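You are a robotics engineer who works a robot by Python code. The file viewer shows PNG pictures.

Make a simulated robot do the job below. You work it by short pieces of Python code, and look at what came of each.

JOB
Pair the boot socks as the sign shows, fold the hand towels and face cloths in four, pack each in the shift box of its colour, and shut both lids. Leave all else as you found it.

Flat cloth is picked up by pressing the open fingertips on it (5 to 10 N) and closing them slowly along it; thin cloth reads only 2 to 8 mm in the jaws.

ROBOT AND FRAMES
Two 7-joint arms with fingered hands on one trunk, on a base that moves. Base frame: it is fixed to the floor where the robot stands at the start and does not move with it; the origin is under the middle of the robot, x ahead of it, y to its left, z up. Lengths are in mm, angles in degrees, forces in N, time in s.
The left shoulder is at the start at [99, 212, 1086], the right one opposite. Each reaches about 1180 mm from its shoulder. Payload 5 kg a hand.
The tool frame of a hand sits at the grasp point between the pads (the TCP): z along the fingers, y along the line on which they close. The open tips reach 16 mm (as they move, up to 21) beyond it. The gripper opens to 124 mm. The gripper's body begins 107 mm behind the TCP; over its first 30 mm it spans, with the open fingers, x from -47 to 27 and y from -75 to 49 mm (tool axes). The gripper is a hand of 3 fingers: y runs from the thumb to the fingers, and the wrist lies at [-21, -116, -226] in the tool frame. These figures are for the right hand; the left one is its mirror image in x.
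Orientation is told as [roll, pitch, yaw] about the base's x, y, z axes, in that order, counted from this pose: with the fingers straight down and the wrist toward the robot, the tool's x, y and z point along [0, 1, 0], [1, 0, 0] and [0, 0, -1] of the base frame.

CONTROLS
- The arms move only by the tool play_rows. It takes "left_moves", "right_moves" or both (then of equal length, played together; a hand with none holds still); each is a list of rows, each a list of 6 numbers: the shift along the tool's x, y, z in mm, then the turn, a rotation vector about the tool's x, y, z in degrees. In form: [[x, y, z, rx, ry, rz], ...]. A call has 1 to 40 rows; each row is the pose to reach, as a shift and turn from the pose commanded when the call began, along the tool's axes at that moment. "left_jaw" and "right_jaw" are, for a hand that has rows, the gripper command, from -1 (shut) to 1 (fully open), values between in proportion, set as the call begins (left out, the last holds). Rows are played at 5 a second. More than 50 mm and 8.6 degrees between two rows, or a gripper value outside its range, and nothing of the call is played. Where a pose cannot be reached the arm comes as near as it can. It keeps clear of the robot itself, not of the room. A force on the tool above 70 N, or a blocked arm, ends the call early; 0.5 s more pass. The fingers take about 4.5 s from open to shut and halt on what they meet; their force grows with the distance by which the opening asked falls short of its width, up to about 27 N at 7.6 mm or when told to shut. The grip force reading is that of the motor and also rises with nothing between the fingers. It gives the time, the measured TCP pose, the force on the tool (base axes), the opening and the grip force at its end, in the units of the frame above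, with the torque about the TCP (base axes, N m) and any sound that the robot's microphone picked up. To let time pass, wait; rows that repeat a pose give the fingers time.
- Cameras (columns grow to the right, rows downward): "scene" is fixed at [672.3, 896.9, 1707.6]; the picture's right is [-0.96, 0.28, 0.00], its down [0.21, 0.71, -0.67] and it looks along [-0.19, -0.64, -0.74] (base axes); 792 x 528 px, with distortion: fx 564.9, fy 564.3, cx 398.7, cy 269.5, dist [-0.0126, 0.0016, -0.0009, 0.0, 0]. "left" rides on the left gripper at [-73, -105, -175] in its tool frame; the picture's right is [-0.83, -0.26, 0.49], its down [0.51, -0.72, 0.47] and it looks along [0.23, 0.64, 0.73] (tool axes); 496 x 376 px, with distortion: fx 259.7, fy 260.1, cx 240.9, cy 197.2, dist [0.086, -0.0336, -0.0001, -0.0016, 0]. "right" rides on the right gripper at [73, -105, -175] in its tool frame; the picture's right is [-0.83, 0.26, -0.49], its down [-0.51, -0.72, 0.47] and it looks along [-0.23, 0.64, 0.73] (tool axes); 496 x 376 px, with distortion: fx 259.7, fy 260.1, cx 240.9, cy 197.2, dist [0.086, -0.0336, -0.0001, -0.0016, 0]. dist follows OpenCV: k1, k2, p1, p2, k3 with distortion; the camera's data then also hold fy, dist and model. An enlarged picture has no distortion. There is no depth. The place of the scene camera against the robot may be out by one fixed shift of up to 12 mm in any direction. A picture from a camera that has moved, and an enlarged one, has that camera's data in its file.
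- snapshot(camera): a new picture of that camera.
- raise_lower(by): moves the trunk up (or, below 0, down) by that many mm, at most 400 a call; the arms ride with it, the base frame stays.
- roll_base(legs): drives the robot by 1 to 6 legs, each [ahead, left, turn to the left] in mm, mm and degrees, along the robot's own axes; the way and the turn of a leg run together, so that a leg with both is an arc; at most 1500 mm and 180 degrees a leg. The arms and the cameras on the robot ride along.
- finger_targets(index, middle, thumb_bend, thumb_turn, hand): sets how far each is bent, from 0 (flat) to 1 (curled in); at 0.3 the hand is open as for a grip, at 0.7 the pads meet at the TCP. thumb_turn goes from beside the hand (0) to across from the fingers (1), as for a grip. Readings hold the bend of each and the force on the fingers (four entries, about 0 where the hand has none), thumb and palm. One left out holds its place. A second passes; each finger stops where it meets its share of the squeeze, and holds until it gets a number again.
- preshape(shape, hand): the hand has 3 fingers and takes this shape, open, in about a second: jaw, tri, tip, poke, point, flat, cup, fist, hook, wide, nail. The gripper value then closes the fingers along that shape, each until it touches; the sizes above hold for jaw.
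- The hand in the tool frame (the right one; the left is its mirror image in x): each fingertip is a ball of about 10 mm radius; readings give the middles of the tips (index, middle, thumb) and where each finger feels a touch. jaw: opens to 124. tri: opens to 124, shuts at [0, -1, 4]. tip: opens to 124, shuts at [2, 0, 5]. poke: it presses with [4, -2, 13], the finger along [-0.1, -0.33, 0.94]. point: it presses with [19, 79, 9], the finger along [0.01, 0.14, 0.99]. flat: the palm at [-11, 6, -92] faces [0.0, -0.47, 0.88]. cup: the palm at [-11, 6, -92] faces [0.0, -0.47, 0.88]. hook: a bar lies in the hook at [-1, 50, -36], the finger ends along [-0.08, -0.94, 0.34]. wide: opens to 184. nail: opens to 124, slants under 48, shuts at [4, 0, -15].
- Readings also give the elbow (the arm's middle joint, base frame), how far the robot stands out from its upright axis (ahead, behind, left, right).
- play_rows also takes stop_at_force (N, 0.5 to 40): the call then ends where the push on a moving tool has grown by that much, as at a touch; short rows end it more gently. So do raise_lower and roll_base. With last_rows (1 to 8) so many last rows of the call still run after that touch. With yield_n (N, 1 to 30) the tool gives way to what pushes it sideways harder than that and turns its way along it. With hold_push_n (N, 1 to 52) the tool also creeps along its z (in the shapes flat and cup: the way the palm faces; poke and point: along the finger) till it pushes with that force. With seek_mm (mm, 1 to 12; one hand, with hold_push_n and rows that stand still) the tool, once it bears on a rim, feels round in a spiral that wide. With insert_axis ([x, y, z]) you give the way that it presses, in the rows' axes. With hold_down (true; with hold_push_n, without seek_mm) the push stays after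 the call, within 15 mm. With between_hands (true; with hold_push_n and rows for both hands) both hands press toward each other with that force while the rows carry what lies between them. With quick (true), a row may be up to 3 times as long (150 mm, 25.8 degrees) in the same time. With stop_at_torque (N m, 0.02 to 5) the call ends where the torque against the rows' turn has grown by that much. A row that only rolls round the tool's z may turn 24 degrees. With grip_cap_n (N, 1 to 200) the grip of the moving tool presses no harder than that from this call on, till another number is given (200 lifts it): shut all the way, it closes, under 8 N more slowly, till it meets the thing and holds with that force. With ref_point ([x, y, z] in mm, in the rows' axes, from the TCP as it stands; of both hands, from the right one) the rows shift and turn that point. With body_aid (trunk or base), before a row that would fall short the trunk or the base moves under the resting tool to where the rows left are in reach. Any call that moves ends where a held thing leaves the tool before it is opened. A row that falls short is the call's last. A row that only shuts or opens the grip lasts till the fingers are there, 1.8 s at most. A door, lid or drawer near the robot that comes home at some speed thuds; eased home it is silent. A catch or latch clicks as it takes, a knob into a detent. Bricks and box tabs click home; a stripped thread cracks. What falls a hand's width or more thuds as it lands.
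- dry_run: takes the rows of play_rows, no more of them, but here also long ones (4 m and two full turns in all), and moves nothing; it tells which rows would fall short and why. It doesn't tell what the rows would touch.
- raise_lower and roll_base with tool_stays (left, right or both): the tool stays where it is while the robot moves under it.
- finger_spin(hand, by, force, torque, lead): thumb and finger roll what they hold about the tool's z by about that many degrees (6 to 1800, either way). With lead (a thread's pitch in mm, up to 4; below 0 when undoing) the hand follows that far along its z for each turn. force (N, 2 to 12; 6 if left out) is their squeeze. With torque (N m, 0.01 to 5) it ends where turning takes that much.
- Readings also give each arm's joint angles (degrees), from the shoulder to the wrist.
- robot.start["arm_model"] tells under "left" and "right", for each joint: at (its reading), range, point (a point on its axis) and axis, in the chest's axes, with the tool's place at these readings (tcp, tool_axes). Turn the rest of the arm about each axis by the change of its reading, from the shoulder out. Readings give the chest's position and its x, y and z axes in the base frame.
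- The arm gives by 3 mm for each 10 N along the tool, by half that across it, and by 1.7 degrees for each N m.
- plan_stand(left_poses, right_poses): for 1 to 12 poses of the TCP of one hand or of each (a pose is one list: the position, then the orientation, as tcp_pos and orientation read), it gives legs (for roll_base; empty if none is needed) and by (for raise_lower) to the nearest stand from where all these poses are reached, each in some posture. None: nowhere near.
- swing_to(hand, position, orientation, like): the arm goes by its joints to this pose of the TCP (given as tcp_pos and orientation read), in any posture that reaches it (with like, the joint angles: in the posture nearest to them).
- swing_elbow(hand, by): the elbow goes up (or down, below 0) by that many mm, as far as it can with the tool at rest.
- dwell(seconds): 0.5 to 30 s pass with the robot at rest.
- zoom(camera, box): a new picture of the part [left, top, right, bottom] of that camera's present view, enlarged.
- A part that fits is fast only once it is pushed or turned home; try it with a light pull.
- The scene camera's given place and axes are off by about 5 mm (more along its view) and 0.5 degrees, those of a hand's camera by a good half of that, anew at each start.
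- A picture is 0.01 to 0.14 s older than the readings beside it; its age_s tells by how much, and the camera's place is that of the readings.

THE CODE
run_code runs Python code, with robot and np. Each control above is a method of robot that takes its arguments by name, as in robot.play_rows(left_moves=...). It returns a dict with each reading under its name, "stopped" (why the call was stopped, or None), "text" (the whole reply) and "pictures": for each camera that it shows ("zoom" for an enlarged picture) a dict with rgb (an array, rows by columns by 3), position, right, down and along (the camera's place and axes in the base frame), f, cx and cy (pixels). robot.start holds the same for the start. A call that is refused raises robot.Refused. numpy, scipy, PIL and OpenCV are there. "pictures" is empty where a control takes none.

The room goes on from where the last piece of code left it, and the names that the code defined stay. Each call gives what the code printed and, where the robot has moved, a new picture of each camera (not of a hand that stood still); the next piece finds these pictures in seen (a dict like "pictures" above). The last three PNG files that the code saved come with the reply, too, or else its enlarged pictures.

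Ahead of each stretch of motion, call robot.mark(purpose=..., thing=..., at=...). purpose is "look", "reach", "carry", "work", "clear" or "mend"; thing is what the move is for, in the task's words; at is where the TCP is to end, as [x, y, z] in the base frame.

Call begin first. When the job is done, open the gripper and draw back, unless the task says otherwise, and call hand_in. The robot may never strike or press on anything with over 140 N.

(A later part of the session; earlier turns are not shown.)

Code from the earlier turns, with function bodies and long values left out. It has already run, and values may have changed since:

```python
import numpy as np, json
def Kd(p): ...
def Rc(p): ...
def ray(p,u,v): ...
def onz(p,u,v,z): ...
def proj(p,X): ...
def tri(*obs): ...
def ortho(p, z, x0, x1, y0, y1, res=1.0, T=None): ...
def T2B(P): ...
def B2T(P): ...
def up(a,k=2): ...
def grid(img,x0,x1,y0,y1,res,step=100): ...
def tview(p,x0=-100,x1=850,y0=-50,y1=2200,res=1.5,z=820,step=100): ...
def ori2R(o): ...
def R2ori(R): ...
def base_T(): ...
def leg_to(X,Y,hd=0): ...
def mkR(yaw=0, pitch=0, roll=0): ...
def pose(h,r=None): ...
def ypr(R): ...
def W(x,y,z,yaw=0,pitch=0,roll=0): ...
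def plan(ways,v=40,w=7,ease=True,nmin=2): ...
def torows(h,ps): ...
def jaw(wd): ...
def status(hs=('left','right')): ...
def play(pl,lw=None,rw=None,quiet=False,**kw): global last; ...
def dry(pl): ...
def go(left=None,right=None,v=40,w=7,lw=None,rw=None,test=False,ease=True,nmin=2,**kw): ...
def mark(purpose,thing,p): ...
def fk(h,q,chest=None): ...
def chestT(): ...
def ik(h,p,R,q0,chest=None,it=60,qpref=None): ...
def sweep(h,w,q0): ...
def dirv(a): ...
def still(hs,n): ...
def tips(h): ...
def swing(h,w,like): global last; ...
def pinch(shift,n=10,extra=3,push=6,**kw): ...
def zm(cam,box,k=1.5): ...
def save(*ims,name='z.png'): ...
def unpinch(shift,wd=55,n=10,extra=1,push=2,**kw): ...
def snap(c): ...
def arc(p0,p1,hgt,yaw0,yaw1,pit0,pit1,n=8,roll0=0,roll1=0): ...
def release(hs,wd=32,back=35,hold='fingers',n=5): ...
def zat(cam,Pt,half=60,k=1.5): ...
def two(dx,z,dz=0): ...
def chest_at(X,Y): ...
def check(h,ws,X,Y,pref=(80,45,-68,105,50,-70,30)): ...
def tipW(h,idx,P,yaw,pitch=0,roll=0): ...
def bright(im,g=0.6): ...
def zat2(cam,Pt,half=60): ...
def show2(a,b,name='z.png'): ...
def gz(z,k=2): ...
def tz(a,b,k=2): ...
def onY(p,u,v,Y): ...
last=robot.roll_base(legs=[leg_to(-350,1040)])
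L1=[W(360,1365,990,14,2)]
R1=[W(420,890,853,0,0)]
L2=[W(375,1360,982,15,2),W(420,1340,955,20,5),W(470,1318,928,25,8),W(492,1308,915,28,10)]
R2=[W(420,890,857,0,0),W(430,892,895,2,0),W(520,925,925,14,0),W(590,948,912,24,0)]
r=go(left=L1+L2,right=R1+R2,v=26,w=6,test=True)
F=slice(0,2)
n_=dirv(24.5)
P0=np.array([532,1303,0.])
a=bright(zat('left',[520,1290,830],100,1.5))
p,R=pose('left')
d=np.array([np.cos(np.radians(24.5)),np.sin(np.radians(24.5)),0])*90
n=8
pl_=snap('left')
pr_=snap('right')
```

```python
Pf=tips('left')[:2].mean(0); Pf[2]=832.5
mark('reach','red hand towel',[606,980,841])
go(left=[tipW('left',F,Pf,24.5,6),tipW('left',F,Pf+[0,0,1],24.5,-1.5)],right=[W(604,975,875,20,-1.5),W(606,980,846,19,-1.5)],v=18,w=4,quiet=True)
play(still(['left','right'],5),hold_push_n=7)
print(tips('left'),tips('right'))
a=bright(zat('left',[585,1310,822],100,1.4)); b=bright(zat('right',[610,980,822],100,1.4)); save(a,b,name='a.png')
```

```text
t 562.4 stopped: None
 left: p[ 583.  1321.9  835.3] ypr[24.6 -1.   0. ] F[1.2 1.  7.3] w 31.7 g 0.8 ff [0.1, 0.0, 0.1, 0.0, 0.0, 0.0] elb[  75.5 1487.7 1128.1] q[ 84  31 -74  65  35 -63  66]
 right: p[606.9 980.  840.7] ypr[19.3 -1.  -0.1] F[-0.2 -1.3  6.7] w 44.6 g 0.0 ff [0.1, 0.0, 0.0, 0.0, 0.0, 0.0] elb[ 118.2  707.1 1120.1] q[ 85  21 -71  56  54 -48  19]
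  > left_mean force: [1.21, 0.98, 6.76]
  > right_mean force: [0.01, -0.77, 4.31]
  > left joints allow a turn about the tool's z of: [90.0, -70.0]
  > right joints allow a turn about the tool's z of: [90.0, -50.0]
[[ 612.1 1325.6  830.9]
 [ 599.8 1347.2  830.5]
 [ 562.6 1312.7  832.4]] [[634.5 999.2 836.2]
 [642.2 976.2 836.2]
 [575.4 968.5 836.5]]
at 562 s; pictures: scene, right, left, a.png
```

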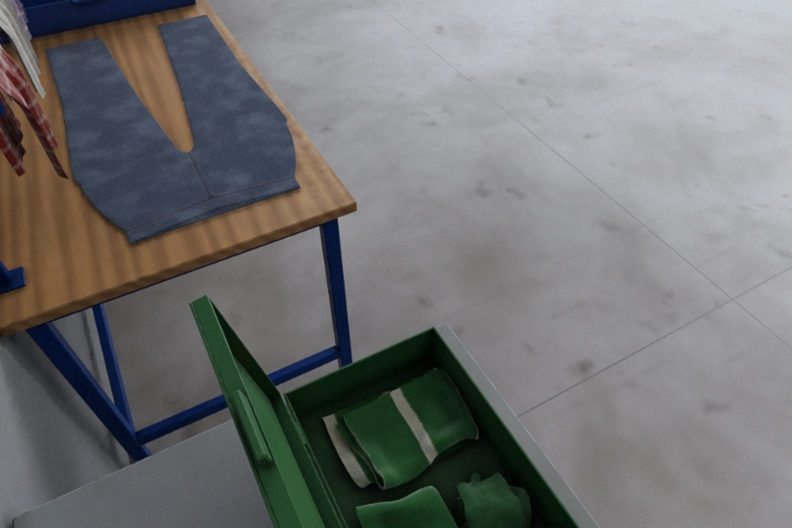

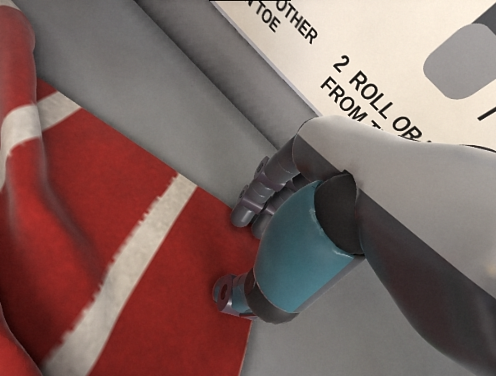

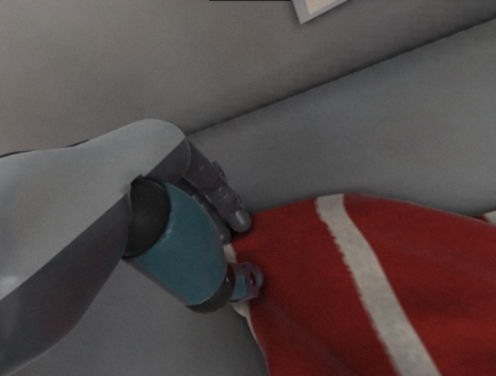

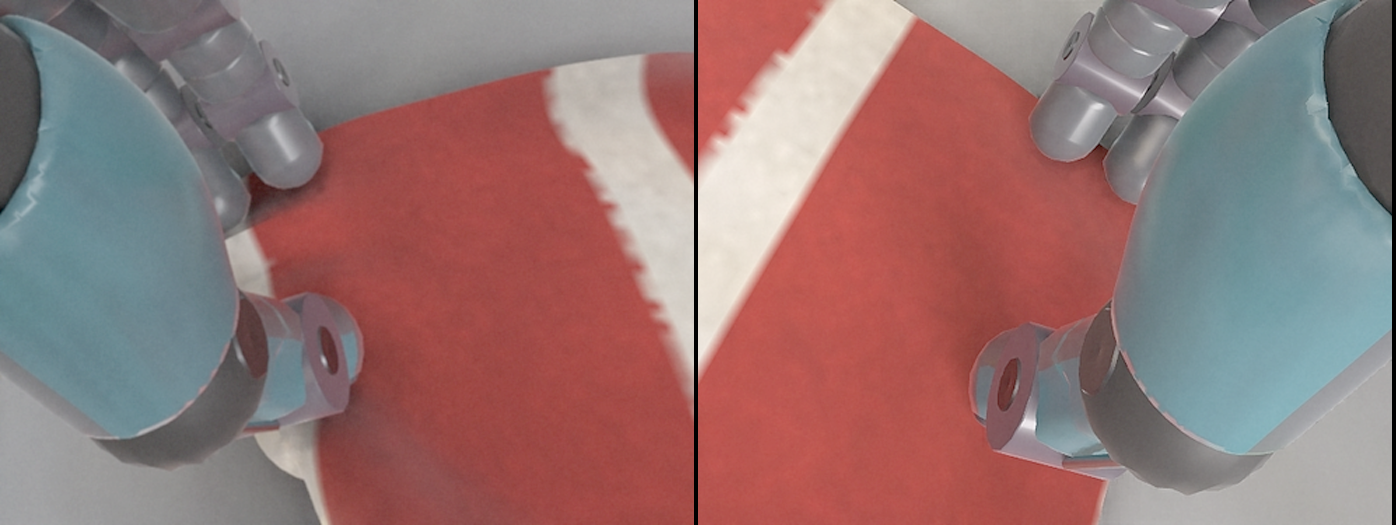

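```python
pinch({'left':-10,'right':-14},n=8,extra=3,push=7)
mark('work','red hand towel',[560,1320,900])
go(left=[W(562,1322,900,18,0)],right=[W(580,968,903,14,0)],v=16,w=5)
a=bright(zat('left',pose('left')[0],110,1.4)); b=bright(zat('right',pose('right')[0],110,1.4)); save(a,b,name='a.png')
```

```text
t 565.0 stopped: None
 left: p[ 574.1 1318.2  835.1] ypr[24.7 -1.2  0.1] F[1.5 1.5 7.9] w 8.9 g 26.7 ff [0.0, 0.0, 0.1, 0.0, 0.0, 0.0] elb[  71.4 1492.5 1125.9] q[ 84  32 -74  67  34 -64  67]
 right: p[594.1 975.7 840.7] ypr[19.4 -1.2 -0.1] F[ 0.9 -0.8  6.5] w 0.0 g 27.1 ff [0.0, 0.0, 0.0, 0.1, 0.1, 0.0] elb[ 110.8  691.3 1116.1] q[ 84  23 -71  60  52 -49  21]
  > left_mean force: [2.46, 0.88, 8.85]
  > right_mean force: [0.59, 0.68, 7.51]
  > left joints allow a turn about the tool's z of: [100.0, -70.0]
  > right joints allow a turn about the tool's z of: [100.0, -50.0]
t 566.7 stopped: None
 left: p[ 562.3 1321.4  895.1] ypr[17.7  0.2  0.3] F[ 0.1 -0.4 -0.1] w 7.6 g 26.4 ff [0.1, 0.0, 0.1, 0.0, 0.0, 0.1] elb[  62.1 1524.5 1154. ] q[ 87  36 -73  74  40 -66  59]
 right: p[581.  967.9 898.4] ypr[13.9  0.2 -0. ] F[-0.2 -0.2 -0.9] w 0.0 g 26.8 ff [0.0, 0.0, 0.0, 0.1, 0.0, 0.0] elb[ 110.4  666.8 1135.8] q[ 86  26 -69  68  49 -58  30]
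  > left joints allow a turn about the tool's z of: [100.0, -90.0]
  > right joints allow a turn about the tool's z of: [100.0, -70.0]
at 567 s; pictures: scene, right, left, a.png
```

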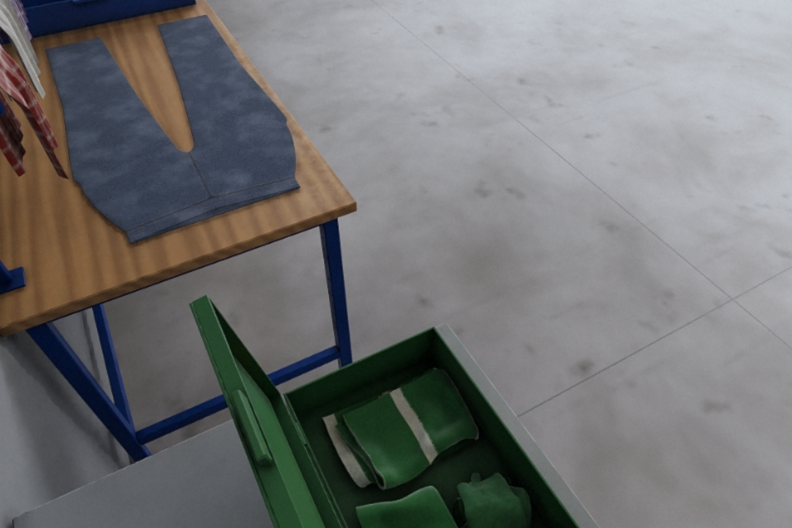

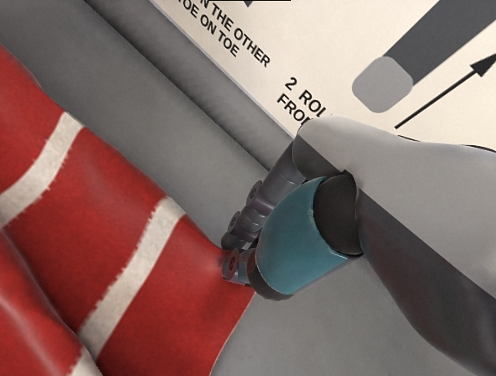

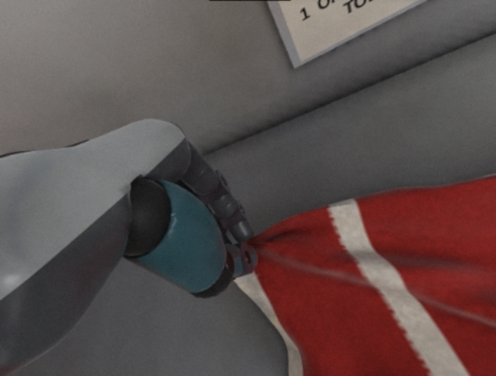

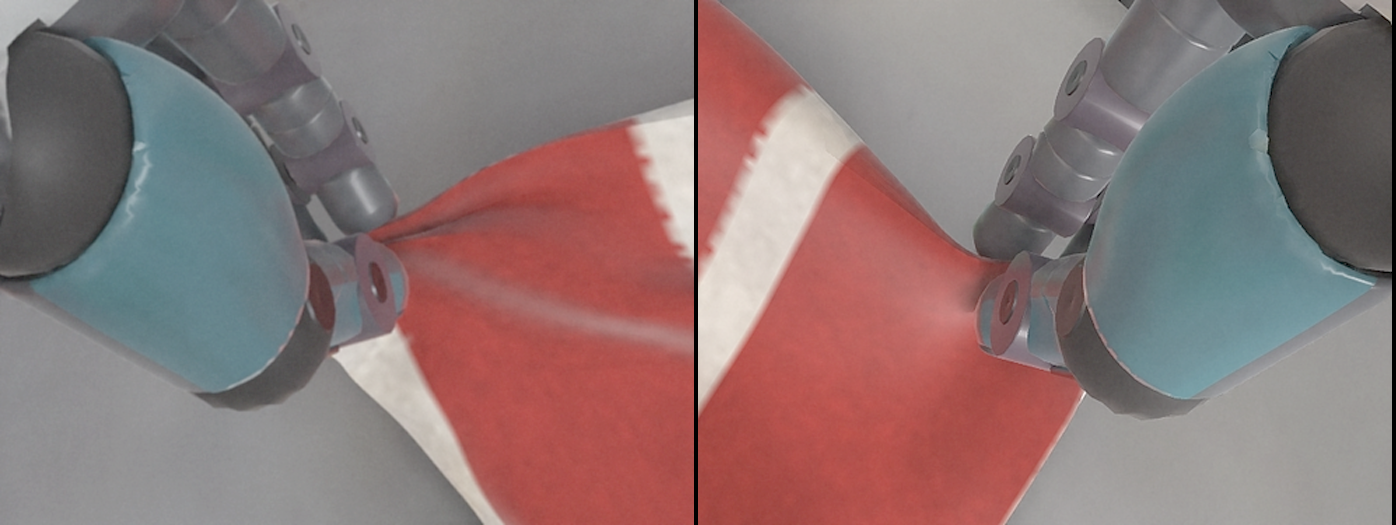

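```python
L=[W(500,1295,1000,10,0),W(390,1255,1090,3,0),W(275,1236,1125,0,0)]
R_=[W(510,935,1002,8,0),W(392,892,1092,2,0),W(273,872,1127,0,0)]
r=go(left=L,right=R_,v=28,w=5,test=True); print(r['text'][:100])
if 'every row' in r['text']:
    mark('work','red hand towel',L[-1][0])
    go(left=L,right=R_,v=28,w=5)
    pl_=snap('left'); pr_=snap('right')
    save(bright(zm('left',[200,130,496,354],1.5)),bright(zm('right',[0,130,296,354],1.5)),name='a.png')
```

```text
dry 17 rows: every row is in reach
left fingertips at the last pose, as now bent (base frame): [[420.0, 1555.0, 1121.0], [412.0, 1575.0, 1121.0], [398.0, 1555.0, 1124.0]]
right fingertips at the last pose, as now bent (base frame): [[482.0, 1212.0, 1121.0], [486.0, 1188.0, 1122.0], [464.0, 1199.0, 1122.0]]
every row is in reach
left fingertips at the last pose, as now bent (base frame): [[420.0, 1555.0, 1
t 575.6 stopped: None
 left: p[ 274.4 1235.3 1124.2] ypr[ 0.2  0.1 -0.2] F[-0.1 -0.3 -0.5] w 7.6 g 26.6 ff [0.0, 0.1, 0.0, 0.1, 0.0, 0.1] elb[ -26.5 1643.2 1238.1] q[ 94  56 -65 128  56 -90  65]
 right: p[ 270.8  872.1 1126.5] ypr[ 0.2 -0.1 -0. ] F[-0.2 -0.2 -0.9] w 0.0 g 27.0 ff [0.1, 0.1, 0.0, 0.1, 0.0, 0.1] elb[ -18.3  463.9 1223. ] q[ 90  56 -60 129  55 -92  65]
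  > left joints allow a turn about the tool's z of: [230.0, -120.0]
  > right joints allow a turn about the tool's z of: [100.0, -230.0]
at 576 s; pictures: scene, right, left, a.png
```

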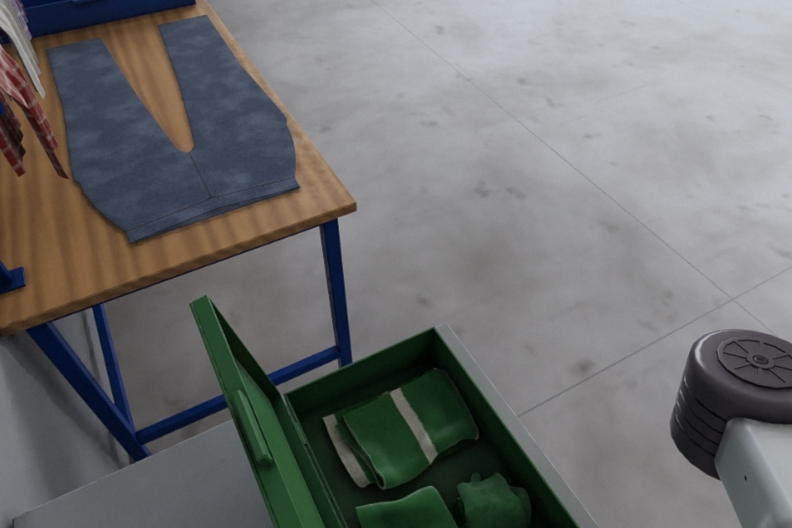

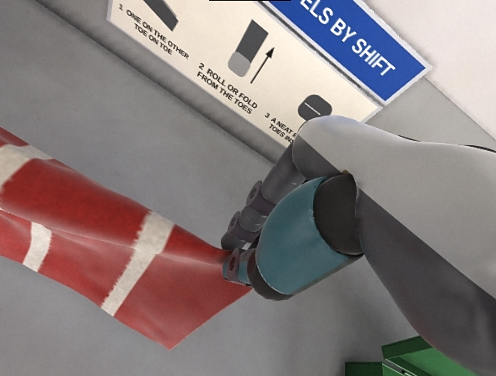

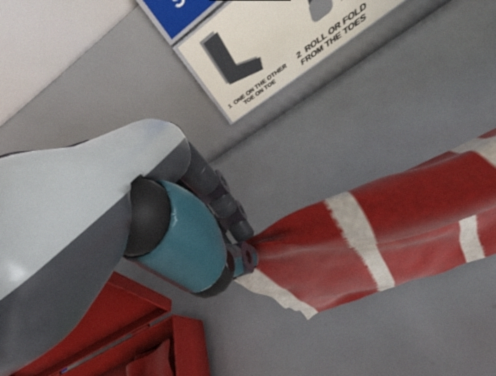

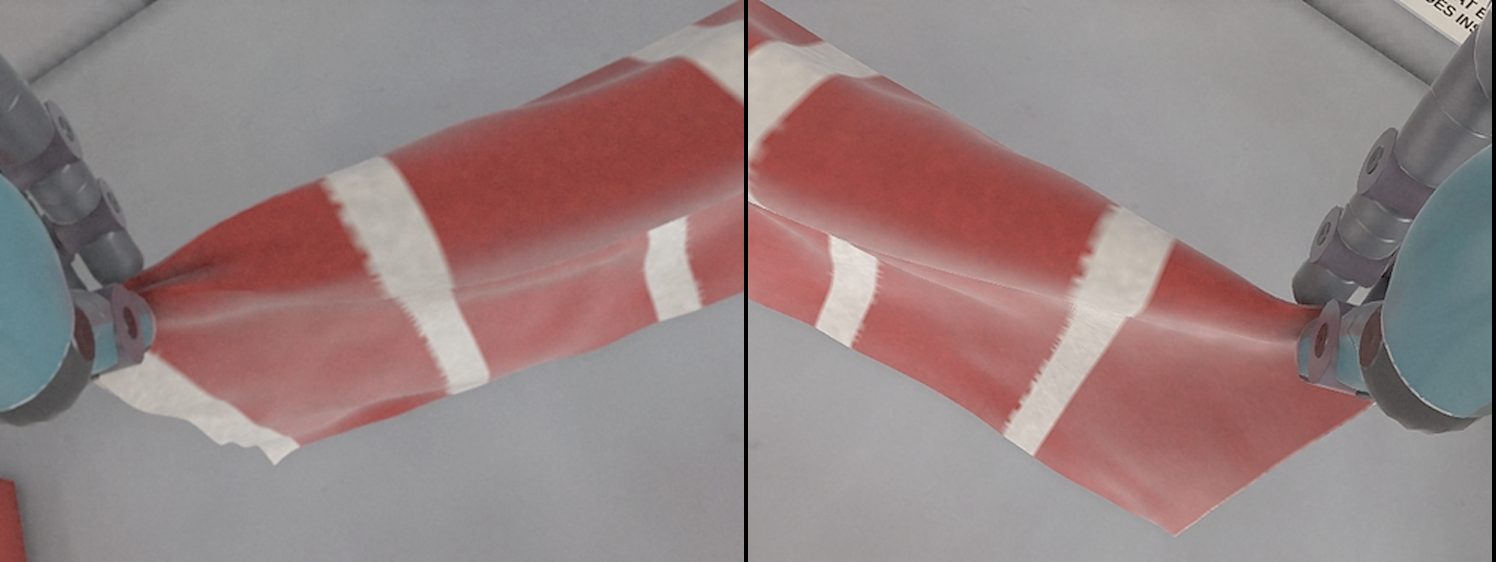

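```python
prof=[(290,1092),(330,1070),(400,1022),(482,955),(588,892)]
L=[W(x,1237,z-1,0,0) for x,z in prof]; R_=[W(x-2,871,z+1,0,0) for x,z in prof]
r=go(left=L,right=R_,v=23,w=5,test=True); print(r['text'][:40])
if 'every row' in r['text']:
    mark('work','red hand towel',L[-1][0])
    go(left=L,right=R_,v=23,w=5,quiet=True)
    if not last['stopped']:
        prof=[(562,912),(522,927),(482,922),(452,903)]
        L=[W(x,1237,z-1,0,6*i/3) for i,(x,z) in enumerate(prof)]
        R_=[W(x-2,871,z+1,0,6*i/3) for i,(x,z) in enumerate(prof)]
        mark('work','red hand towel',[410,1237,855])
        go(left=L,right=R_,v=17,w=4,quiet=True)
    status()
    pl_=snap('left'); pr_=snap('right')
    save(bright(tview(pl_,260,610,970,1350,0.55,z=822,step=50)),bright(tview(pr_,260,610,750,1130,0.55,z=824,step=50)),name='a.png')
```

```text
dry 19 rows: every row is in reach
left fingertips at the last pose, as now bent (base frame): [[726.0, 1624.0, 888.0], [718.0, 1645.0, 888.0], [704.0, 1624.0, 890.0]]
right fingertips at the last pose, as now bent (base frame): [[791.0, 1278.0, 889.0], [795.0, 1254.0, 890.0], [774.0, 1265.0, 890.0]]
every row is in reach
left fingertips at
t 584.7 stopped: None
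 left: p[ 452.8 1237.3  902.5] ypr[ 0.1  6.1 -0.1] F[ 0.2 -0.2  0.1] w 7.6 g 27.0 ff [0.1, 0.0, 0.0, 0.0, 0.0, 0.0] elb[  36.  1558.9 1153.9] q[ 85  42 -74  92  48 -69  52]
 right: p[450.5 871.5 902.7] ypr[0.  6.  0.2] F[-0.3 -0.1 -0.9] w 0.0 g 27.3 ff [0.1, 0.1, 0.1, 0.0, 0.1, 0.1] elb[  34.6  546.4 1135. ] q[ 81  42 -68  93  46 -72  51]
  > left joints allow a turn about the tool's z of: [160.0, -150.0]
  > right joints allow a turn about the tool's z of: [140.0, -190.0]
at 585 s; pictures: scene, right, left, a.png
```

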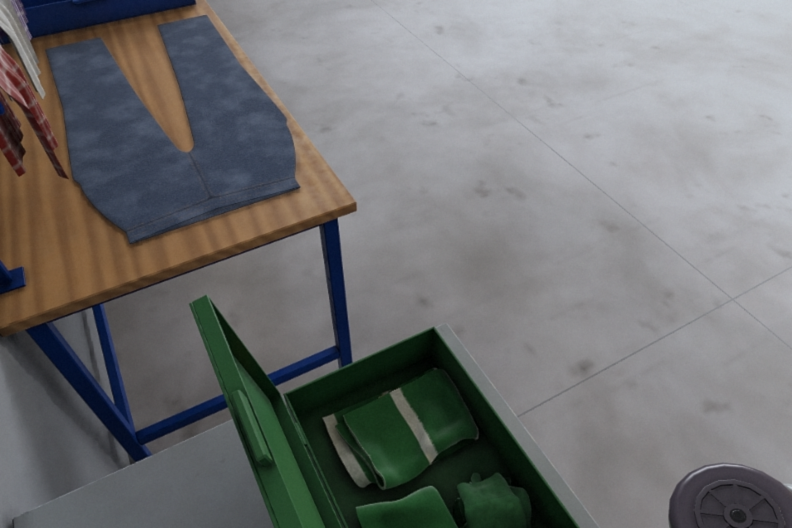

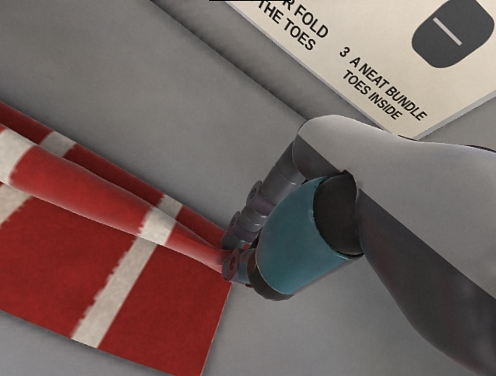

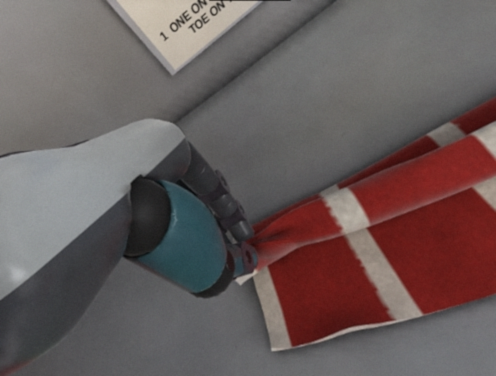

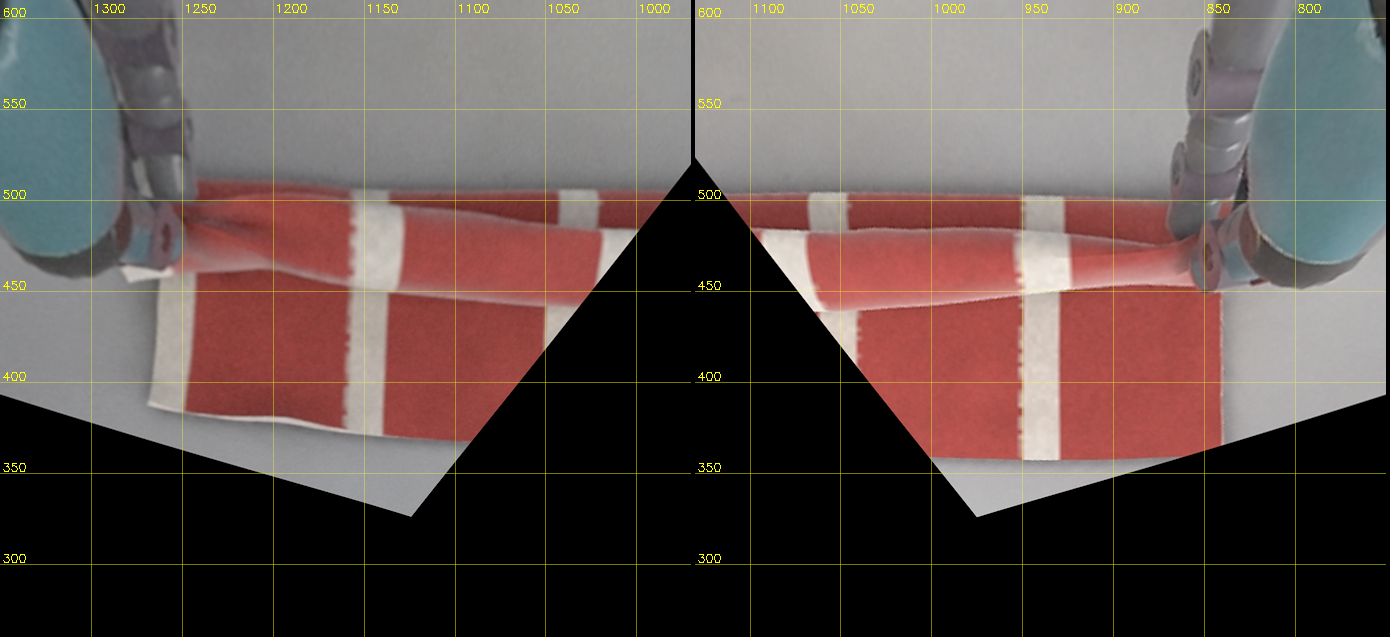

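```python
L=[W(464,1237,890,0,-4),W(474,1237,872,0,-14),W(474,1237,855,0,-22)]
R_=[W(446,871,890,0,-4),W(440,871,872,0,-14),W(436,871,856,0,-22)]
mark('work','red hand towel',L[-1][0])
go(left=L,right=R_,v=14,w=4,quiet=True)
print(last['stopped'])
mark('clear','red hand towel',[470,1230,900])
go(left=[W(474,1237,859,0,-20),W(472,1236,881,0,-8),W(468,1232,903,0,6)],right=[W(437,871,860,0,-20),W(440,873,882,0,-8),W(446,878,904,0,6)],v=12,w=4,lw=55,rw=55)
pl_=snap('left'); pr_=snap('right')
save(bright(tview(pl_,280,630,970,1350,0.55,z=826,step=50)),bright(tview(pr_,280,630,750,1130,0.55,z=828,step=50)),name='a.png')
```

```text
None
t 590.2 stopped: None
 left: p[ 468.7 1232.1  901.9] ypr[-0.1  6.   0.1] F[ 0.1 -0.  -0.2] w 55.8 g 0.1 ff [0.0, 0.0, 0.0, 0.1, 0.1, 0.0] elb[  45.6 1547.4 1154.8] q[ 86  40 -74  89  48 -68  50]
 right: p[446.6 877.3 902.7] ypr[-0.2  6.2 -0.2] F[-0.5 -0.7 -0.5] w 55.4 g 0.0 ff [0.1, 0.0, 0.1, 0.1, 0.1, 0.0] elb[  37.8  547.9 1139. ] q[ 82  42 -70  94  46 -72  52]
  > left joints allow a turn about the tool's z of: [140.0, -150.0]
  > right joints allow a turn about the tool's z of: [140.0, -190.0]
at 590 s; pictures: scene, right, left, a.png
```

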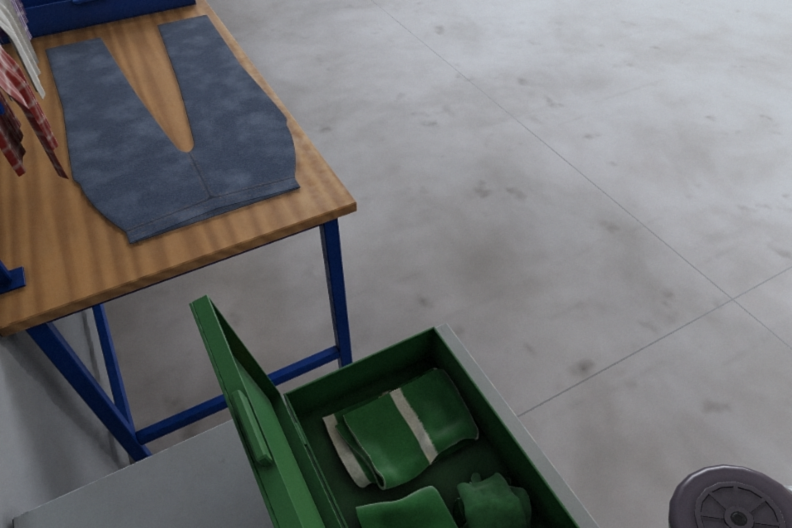

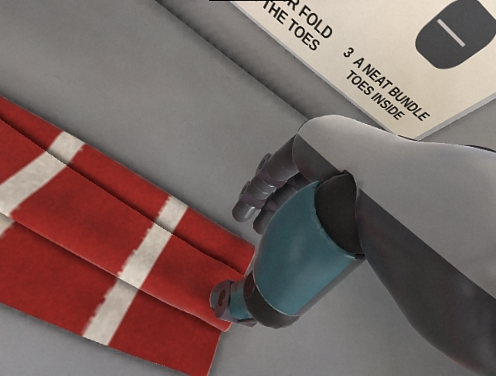

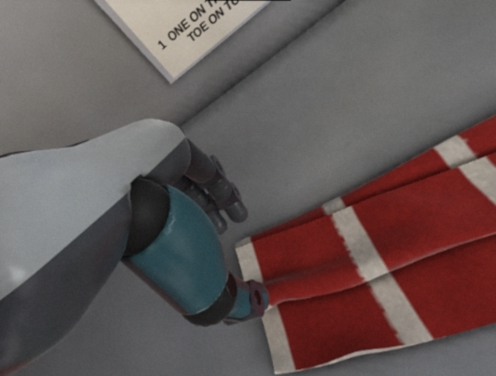

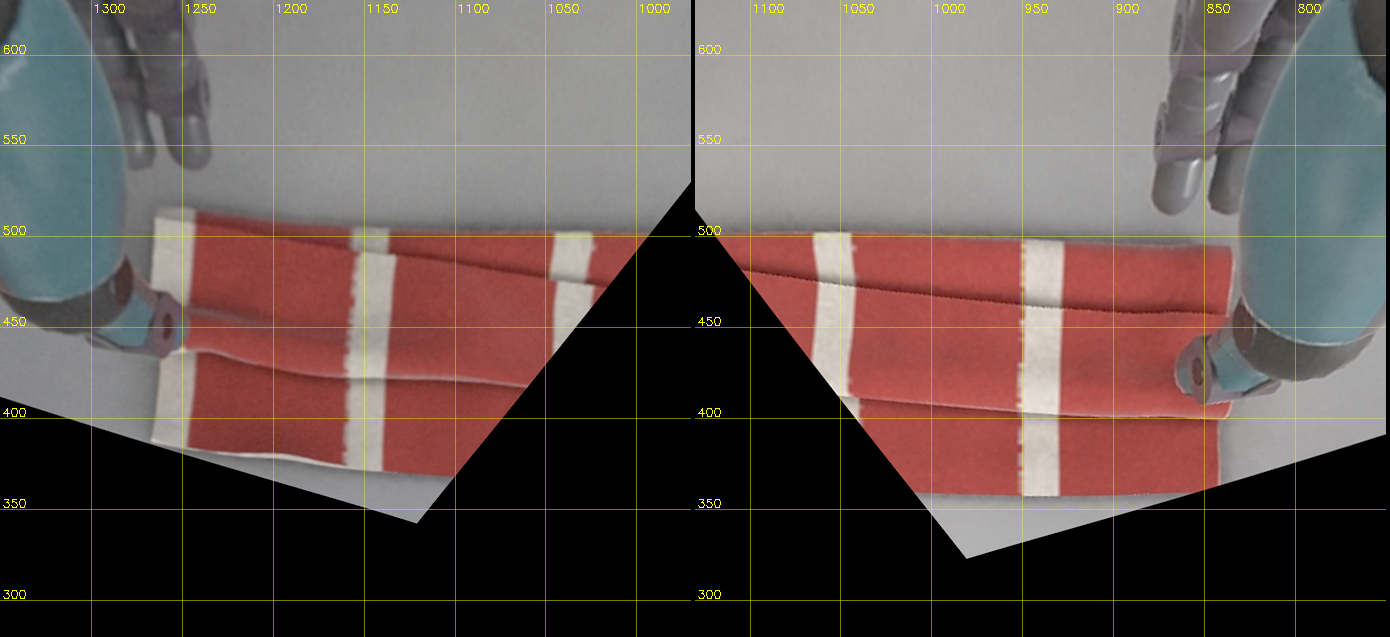

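```python
prof=[(-4,15),(1,0),(55,0),(90,4),(124,10),(138,48)]
L=[tipW('left',F,[507-dx*1.05,1160,846+dz-(2 if 0<i<3 and dx>10 else 0)],0,15) for i,(dx,dz) in enumerate(prof)]
R_=[tipW('right',F,[476-dx*0.95,925,845+dz],0,15) for dx,dz in prof]
r=go(left=L,right=R_,v=14,w=4,test=True); print(r['text'][:40],L[0][0],R_[0][0])
if 'every row' in r['text']:
    mark('work','red hand towel',L[-1][0])
    go(left=L,right=R_,v=14,w=4)
    pl_=snap('left'); pr_=snap('right')
    save(bright(tview(pl_,280,630,970,1350,0.55,z=826,step=50)),bright(tview(pr_,280,630,750,1130,0.55,z=828,step=50)),name='a.png')
```

```text
dry 22 rows: every row is in reach
left fingertips at the last pose, as now bent (base frame): [[507.0, 1492.0, 895.0], [503.0, 1515.0, 894.0], [435.0, 1484.0, 915.0]]
right fingertips at the last pose, as now bent (base frame): [[536.0, 1281.0, 894.0], [541.0, 1259.0, 893.0], [468.0, 1258.0, 914.0]]
every row is in reach
left fingertips at [ 475.9 1156.4  875.7] [445.2 928.2 874.5]
t 595.0 stopped: None
 left: p[ 326.9 1155.7  908.8] ypr[ 0.3 15.   0.2] F[ 0.1 -0.  -0.3] w 55.8 g 0.1 ff [0.0, 0.1, 0.0, 0.0, 0.0, 0.0] elb[  38.5 1552.2 1147. ] q[ 85  40 -76 107  51 -83  63]
 right: p[309.7 927.9 907.8] ypr[-0.3 14.8 -0. ] F[-0.2 -0.7 -0.5] w 55.4 g 0.0 ff [0.0, 0.0, 0.1, 0.0, 0.0, 0.0] elb[  20.1  532.2 1130. ] q[ 80  45 -70 111  49 -84  62]
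  > left joints allow a turn about the tool's z of: [210.0, -120.0]
  > right joints allow a turn about the tool's z of: [120.0, -220.0]
at 595 s; pictures: scene, right, left, a.png
```

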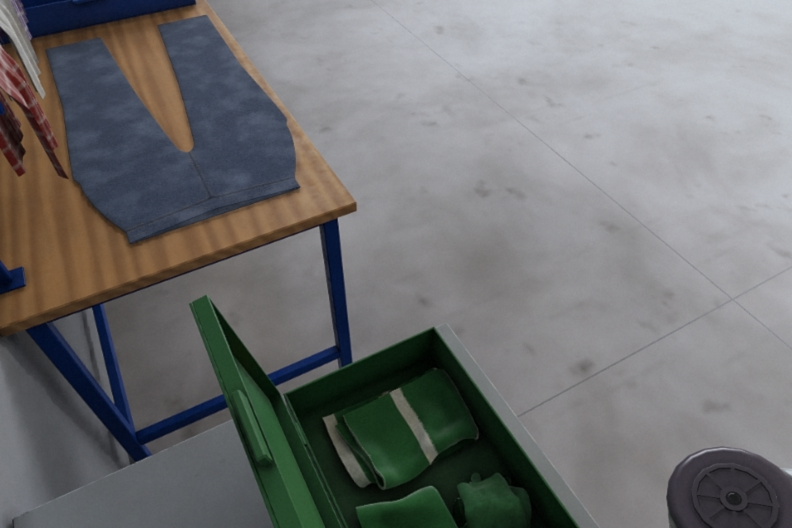

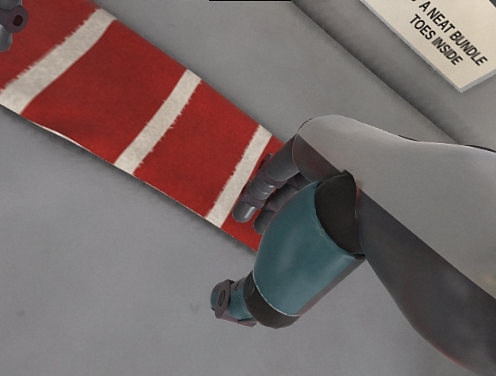

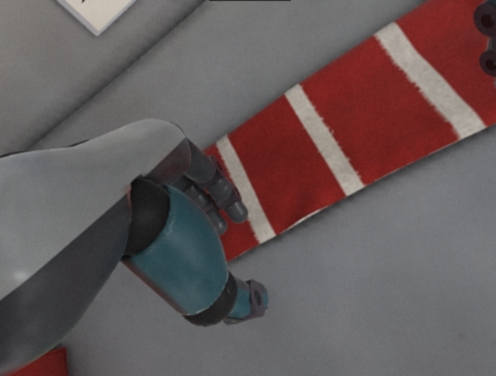

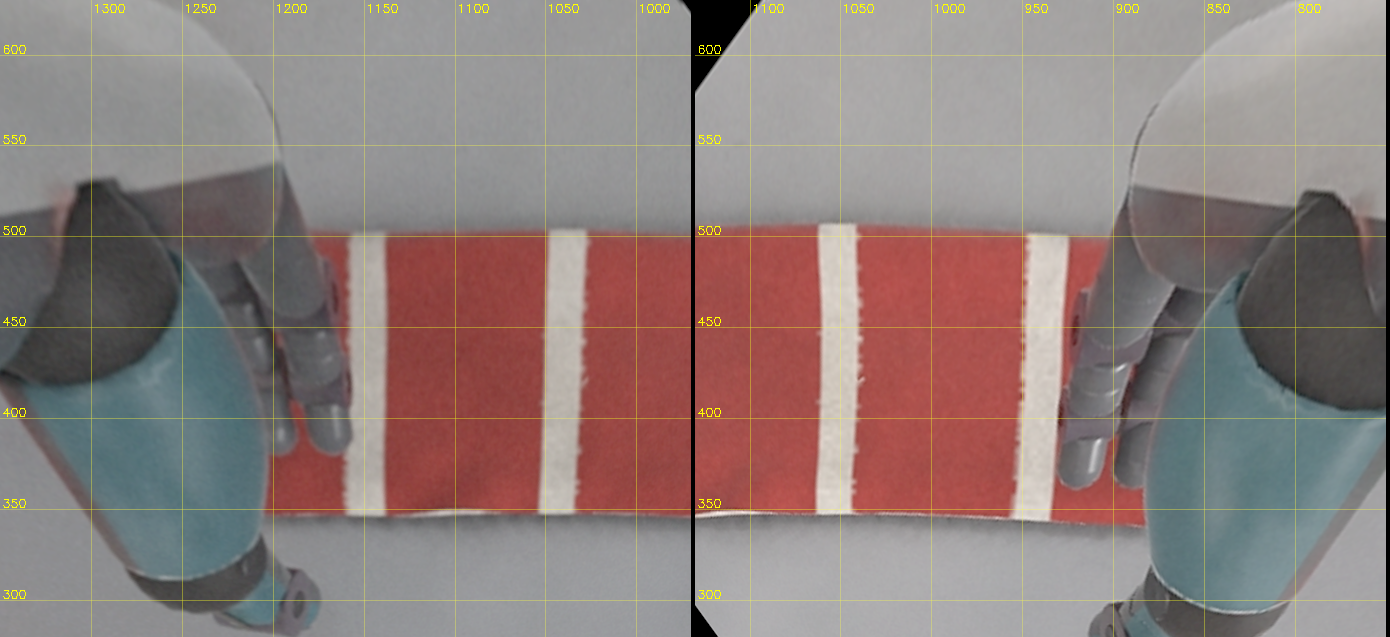

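```python
R_=[W(372,895,917,45,8),W(422,868,902,90,0)]
L=[W(322,1280,925,-8,10),W(315,1385,935,-16,4)]
r=go(left=L,right=R_,v=40,w=8,test=True); print(r['text'][:200])
if 'every row' in r['text']:
    mark('reach','red hand towel',[425,878,843])
    go(left=L,right=R_,v=40,w=8,rw=45)
    pl_=snap('left'); pr_=snap('right')
    save(bright(tview(pl_,280,600,1020,1350,0.55,z=826,step=50)),bright(tview(pr_,280,600,780,1300,0.6,z=828,step=50)),name='a.png')
    save(bright(zat('left',[420,1265,828],70,1.6)),name='b.png')
```

```text
dry 13 rows: every row is in reach
left fingertips at the last pose, as now bent (base frame): [[447.0, 1703.0, 927.0], [450.0, 1727.0, 927.0], [373.0, 1716.0, 933.0]]
right fingertips at the last pose, as now bent (base frame): [[611.0, 1267.0, 897.0], [634.0, 1272.0, 897.0], [636.0, 1195.0, 898.0]]
every row is in reach
left fingertips at the last pose, as now bent (base frame): [[447.0, 1703.0, 927.0], [450.0, 1727.0, 927.0], [373.0, 1716.0, 933.0]]
right fingertips at the last pose, as now ben
t 598.1 stopped: None
 left: p[ 315.2 1384.9  934.5] ypr[-16.1   4.   -0.2] F[ 0.3 -0.1 -0.4] w 55.8 g 0.1 ff [0.0, 0.1, 0.0, 0.0, 0.0, 0.1] elb[-127.9 1697.5 1215. ] q[ 82  68 -73 112  61 -56  31]
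 right: p[422.4 868.7 902. ] ypr[90.2 -0.3 -0. ] F[0. 0. 0.] w 43.6 g 0.1 ff [0.0, 0.0, 0.1, 0.0, 0.1, 0.1] elb[  46.9  556.  1141. ] q[ 83  41 -66  75 102 -72 -65]
  > left joints allow a turn about the tool's z of: [190.0, -140.0]
  > right joints allow a turn about the tool's z of: [210.0, -120.0]
at 598 s; pictures: scene, right, left, a.png, b.png
```

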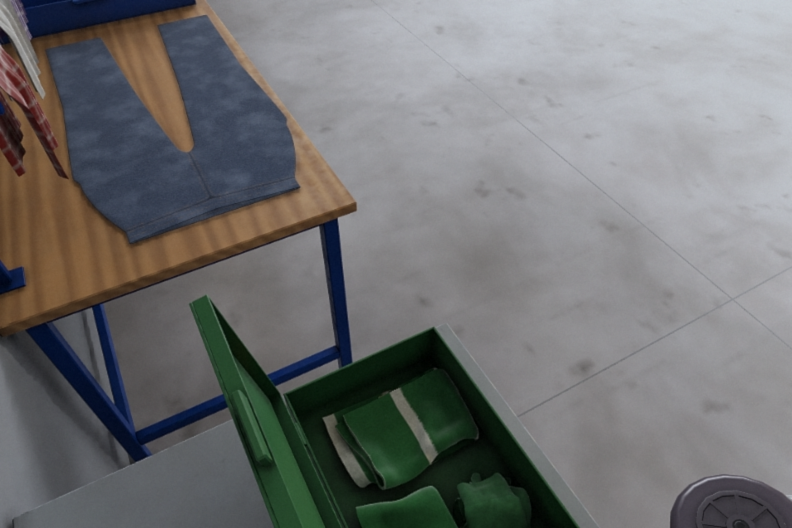

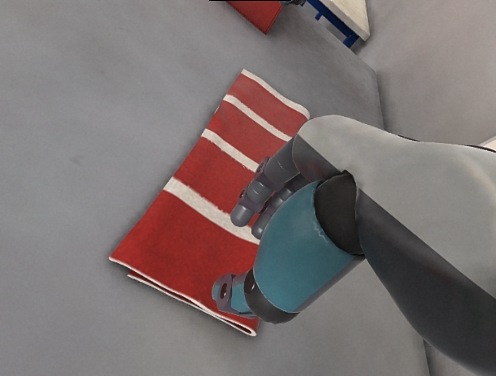

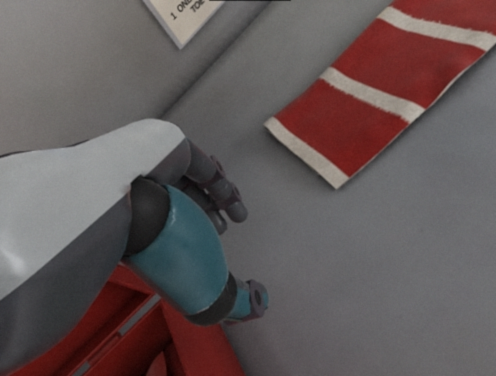

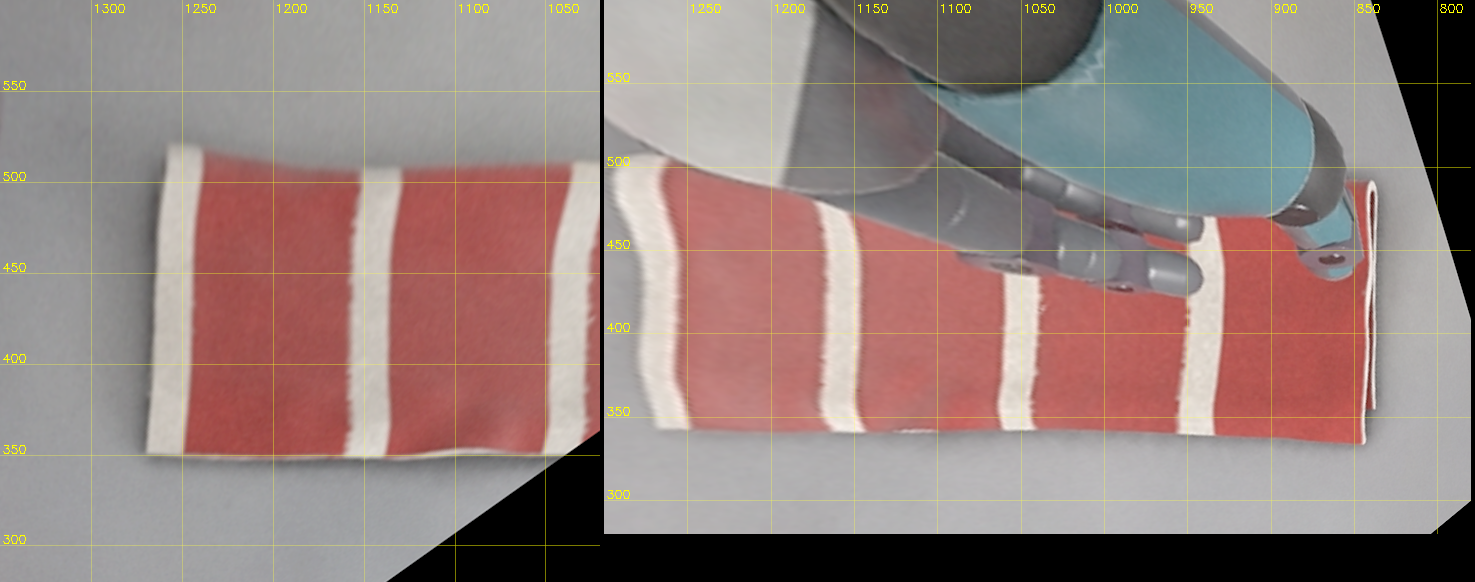

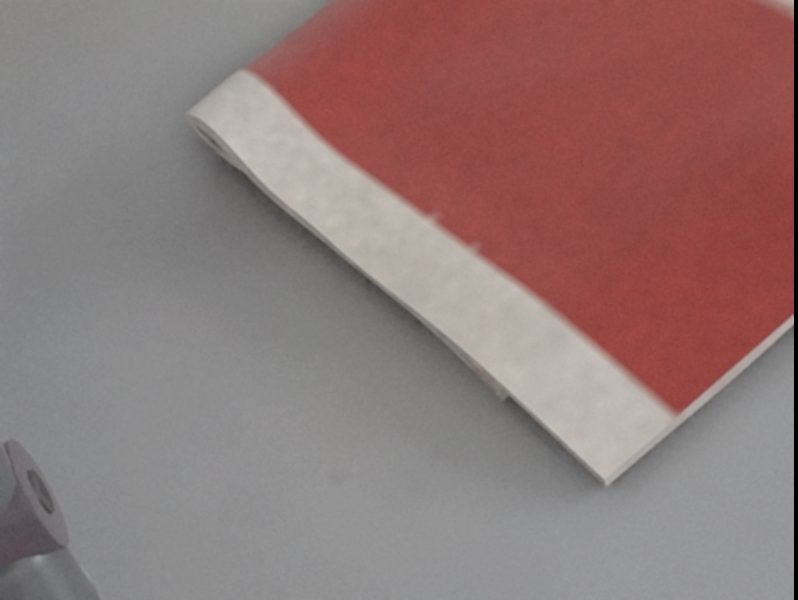

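```python
L=[W(250,1365,965,-14,5),W(165,1345,985,-12,6)]
R_=[W(422,877,872,90,-1.5),W(421,879,850,90,-1.5)]
r=go(left=L,right=R_,v=26,w=5,test=True); print(r['text'][:100])
if 'every row' in r['text']:
    go(left=L,right=R_,v=26,w=5,quiet=True)
    play(still(['right'],5),hold_push_n=7)
    pinch({'right':20},n=8,extra=3,push=7)
    mark('work','red hand towel',[430,1215,865])
    go(right=[W(421,904,877,90,0),W(422,924,917,90,3)],v=16,w=5)
    pr_=snap('right')
    save(bright(zat('right',pose('right')[0]-[20,0,20],130,1.5)),bright(tview(pr_,250,600,780,1300,0.7,z=828,step=50)),name='a.png')
```

```text
dry 8 rows: every row is in reach
left fingertips at the last pose, as now bent (base frame): [[309.0, 1634.0, 976.0], [310.0, 1658.0, 976.0], [235.0, 1642.0, 985.0]]
right fingertips at the last pose, as now bent (base frame): [[609.0, 1272.0, 845.0], [631.0, 1276.0, 845.0], [631.0, 1210.0, 845.0]]
every row is in reach
left fingertips at the last pose, as now bent (base frame): [[309.0, 1634.0, 9
t 601.7 stopped: None
 right: p[420.8 879.4 841.5] ypr[90.2 -1.   0.2] F[-0.5  0.1  6.2] w 44.6 g 0.1 ff [0.1, 0.1, 0.0, 0.0, 0.0, 0.0] elb[  44.8  573.8 1110.9] q[ 79  38 -65  71 101 -69 -69]
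  > left_mean force: [0.3, 0.13, -0.07]
  > right_mean force: [-0.17, -0.11, 3.29]
  > right joints allow a turn about the tool's z of: [220.0, -110.0]
t 604.4 stopped: None
 right: p[420.9 898.1 842.6] ypr[90.2 -1.3 -0.1] F[-0.7 -0.7  6.3] w 0.3 g 26.8 ff [0.0, 0.0, 0.0, 0.0, 0.0, 0.0] elb[  48.3  580.  1107.9] q[ 79  37 -65  72 100 -68 -67]
  > left_mean force: [0.26, 0.0, -0.09]
  > right_mean force: [0.33, 0.46, 7.5]
  > right joints allow a turn about the tool's z of: [220.0, -110.0]
t 606.4 stopped: None
 right: p[422.  925.3 914.2] ypr[89.9  2.8  0.3] F[ 0.1  0.4 -0.3] w 0.0 g 27.0 ff [0.0, 0.0, 0.1, 0.0, 0.0, 0.1] elb[  69.5  584.8 1142.7] q[ 85  37 -67  77  97 -72 -57]
  > right joints allow a turn about the tool's z of: [210.0, -120.0]
at 606 s; pictures: scene, right, left, a.png
```

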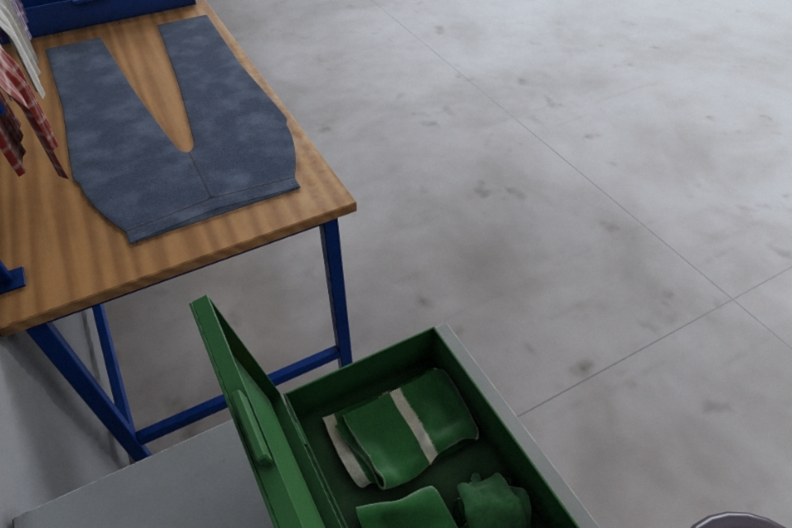

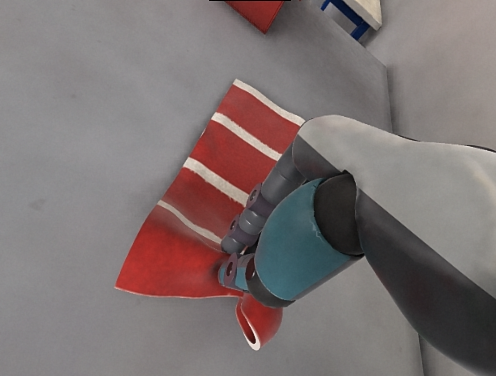

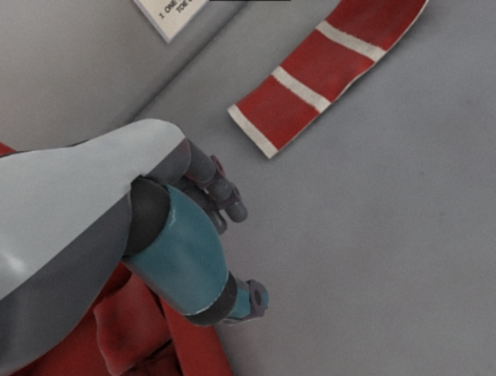

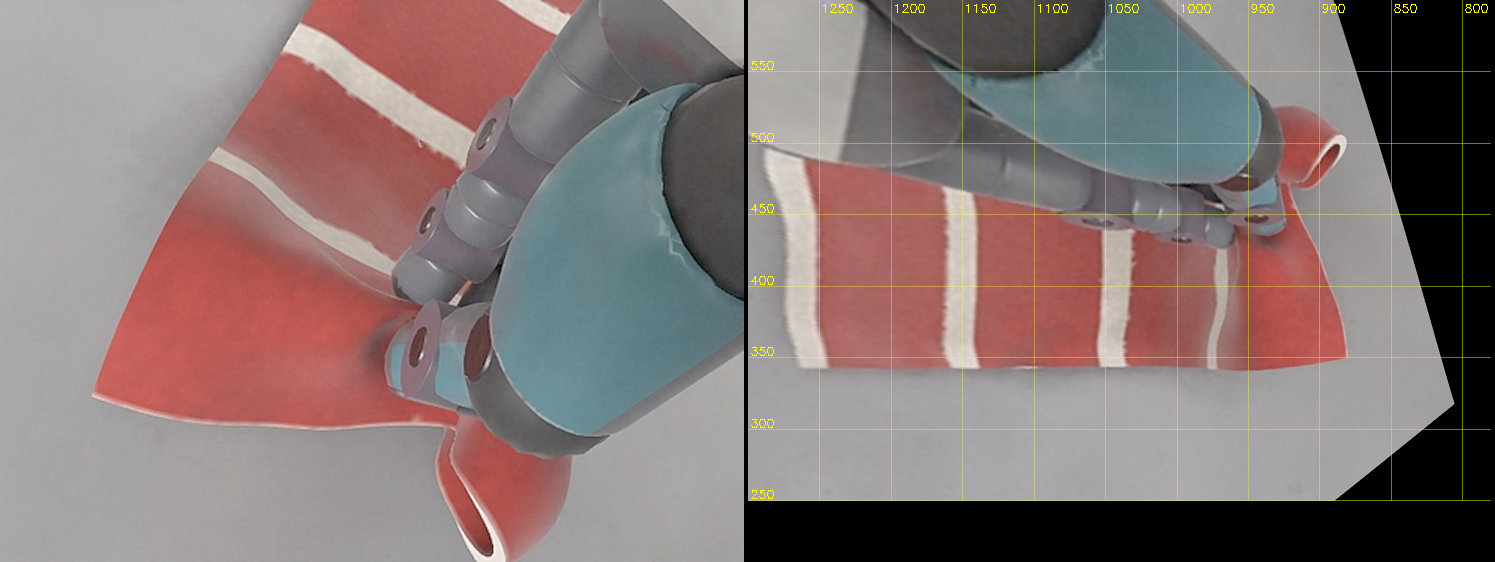

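```python
R_=[W(423,972,957,90,8),W(425,1046,977,90,14),W(427,1120,957,90,20),W(429,1175,917,90,25)]
r=go(right=R_+[W(430,1215,865,90,30)],v=22,w=5,test=True); print(r['text'][:100])
if 'every row' in r['text']:
    go(right=R_,v=22,w=5)
    pr_=snap('right'); pl_=snap('left')
    save(bright(zat('right',pose('right')[0]-[20,0,20],150,1.5)),bright(tview(pr_,250,600,950,1400,0.7,z=828,step=50)),name='a.png')
    save(bright(zat('left',[420,1150,860],110,1.5)),name='b.png')
```

```text
dry 18 rows: every row is in reach
right fingertips at the last pose, as now bent (base frame): [[553.0, 1570.0, 859.0], [575.0, 1575.0, 859.0], [564.0, 1553.0, 870.0]]
every row is in reach
right fingertips at the last pose, as now bent (base frame): [[553.0, 1570.0, 
t 609.9 stopped: None
 right: p[ 429.5 1174.6  916.1] ypr[89.9 25.1 -0.1] F[ 0.1 -0.  -0.3] w 0.0 g 26.9 ff [0.0, 0.1, 0.0, 0.0, 0.0, 0.0] elb[ 160.9  830.7 1185.1] q[ 95   6 -80  60  80 -80 -37]
  > right joints allow a turn about the tool's z of: [170.0, -40.0]
at 610 s; pictures: scene, right, a.png, b.png
```

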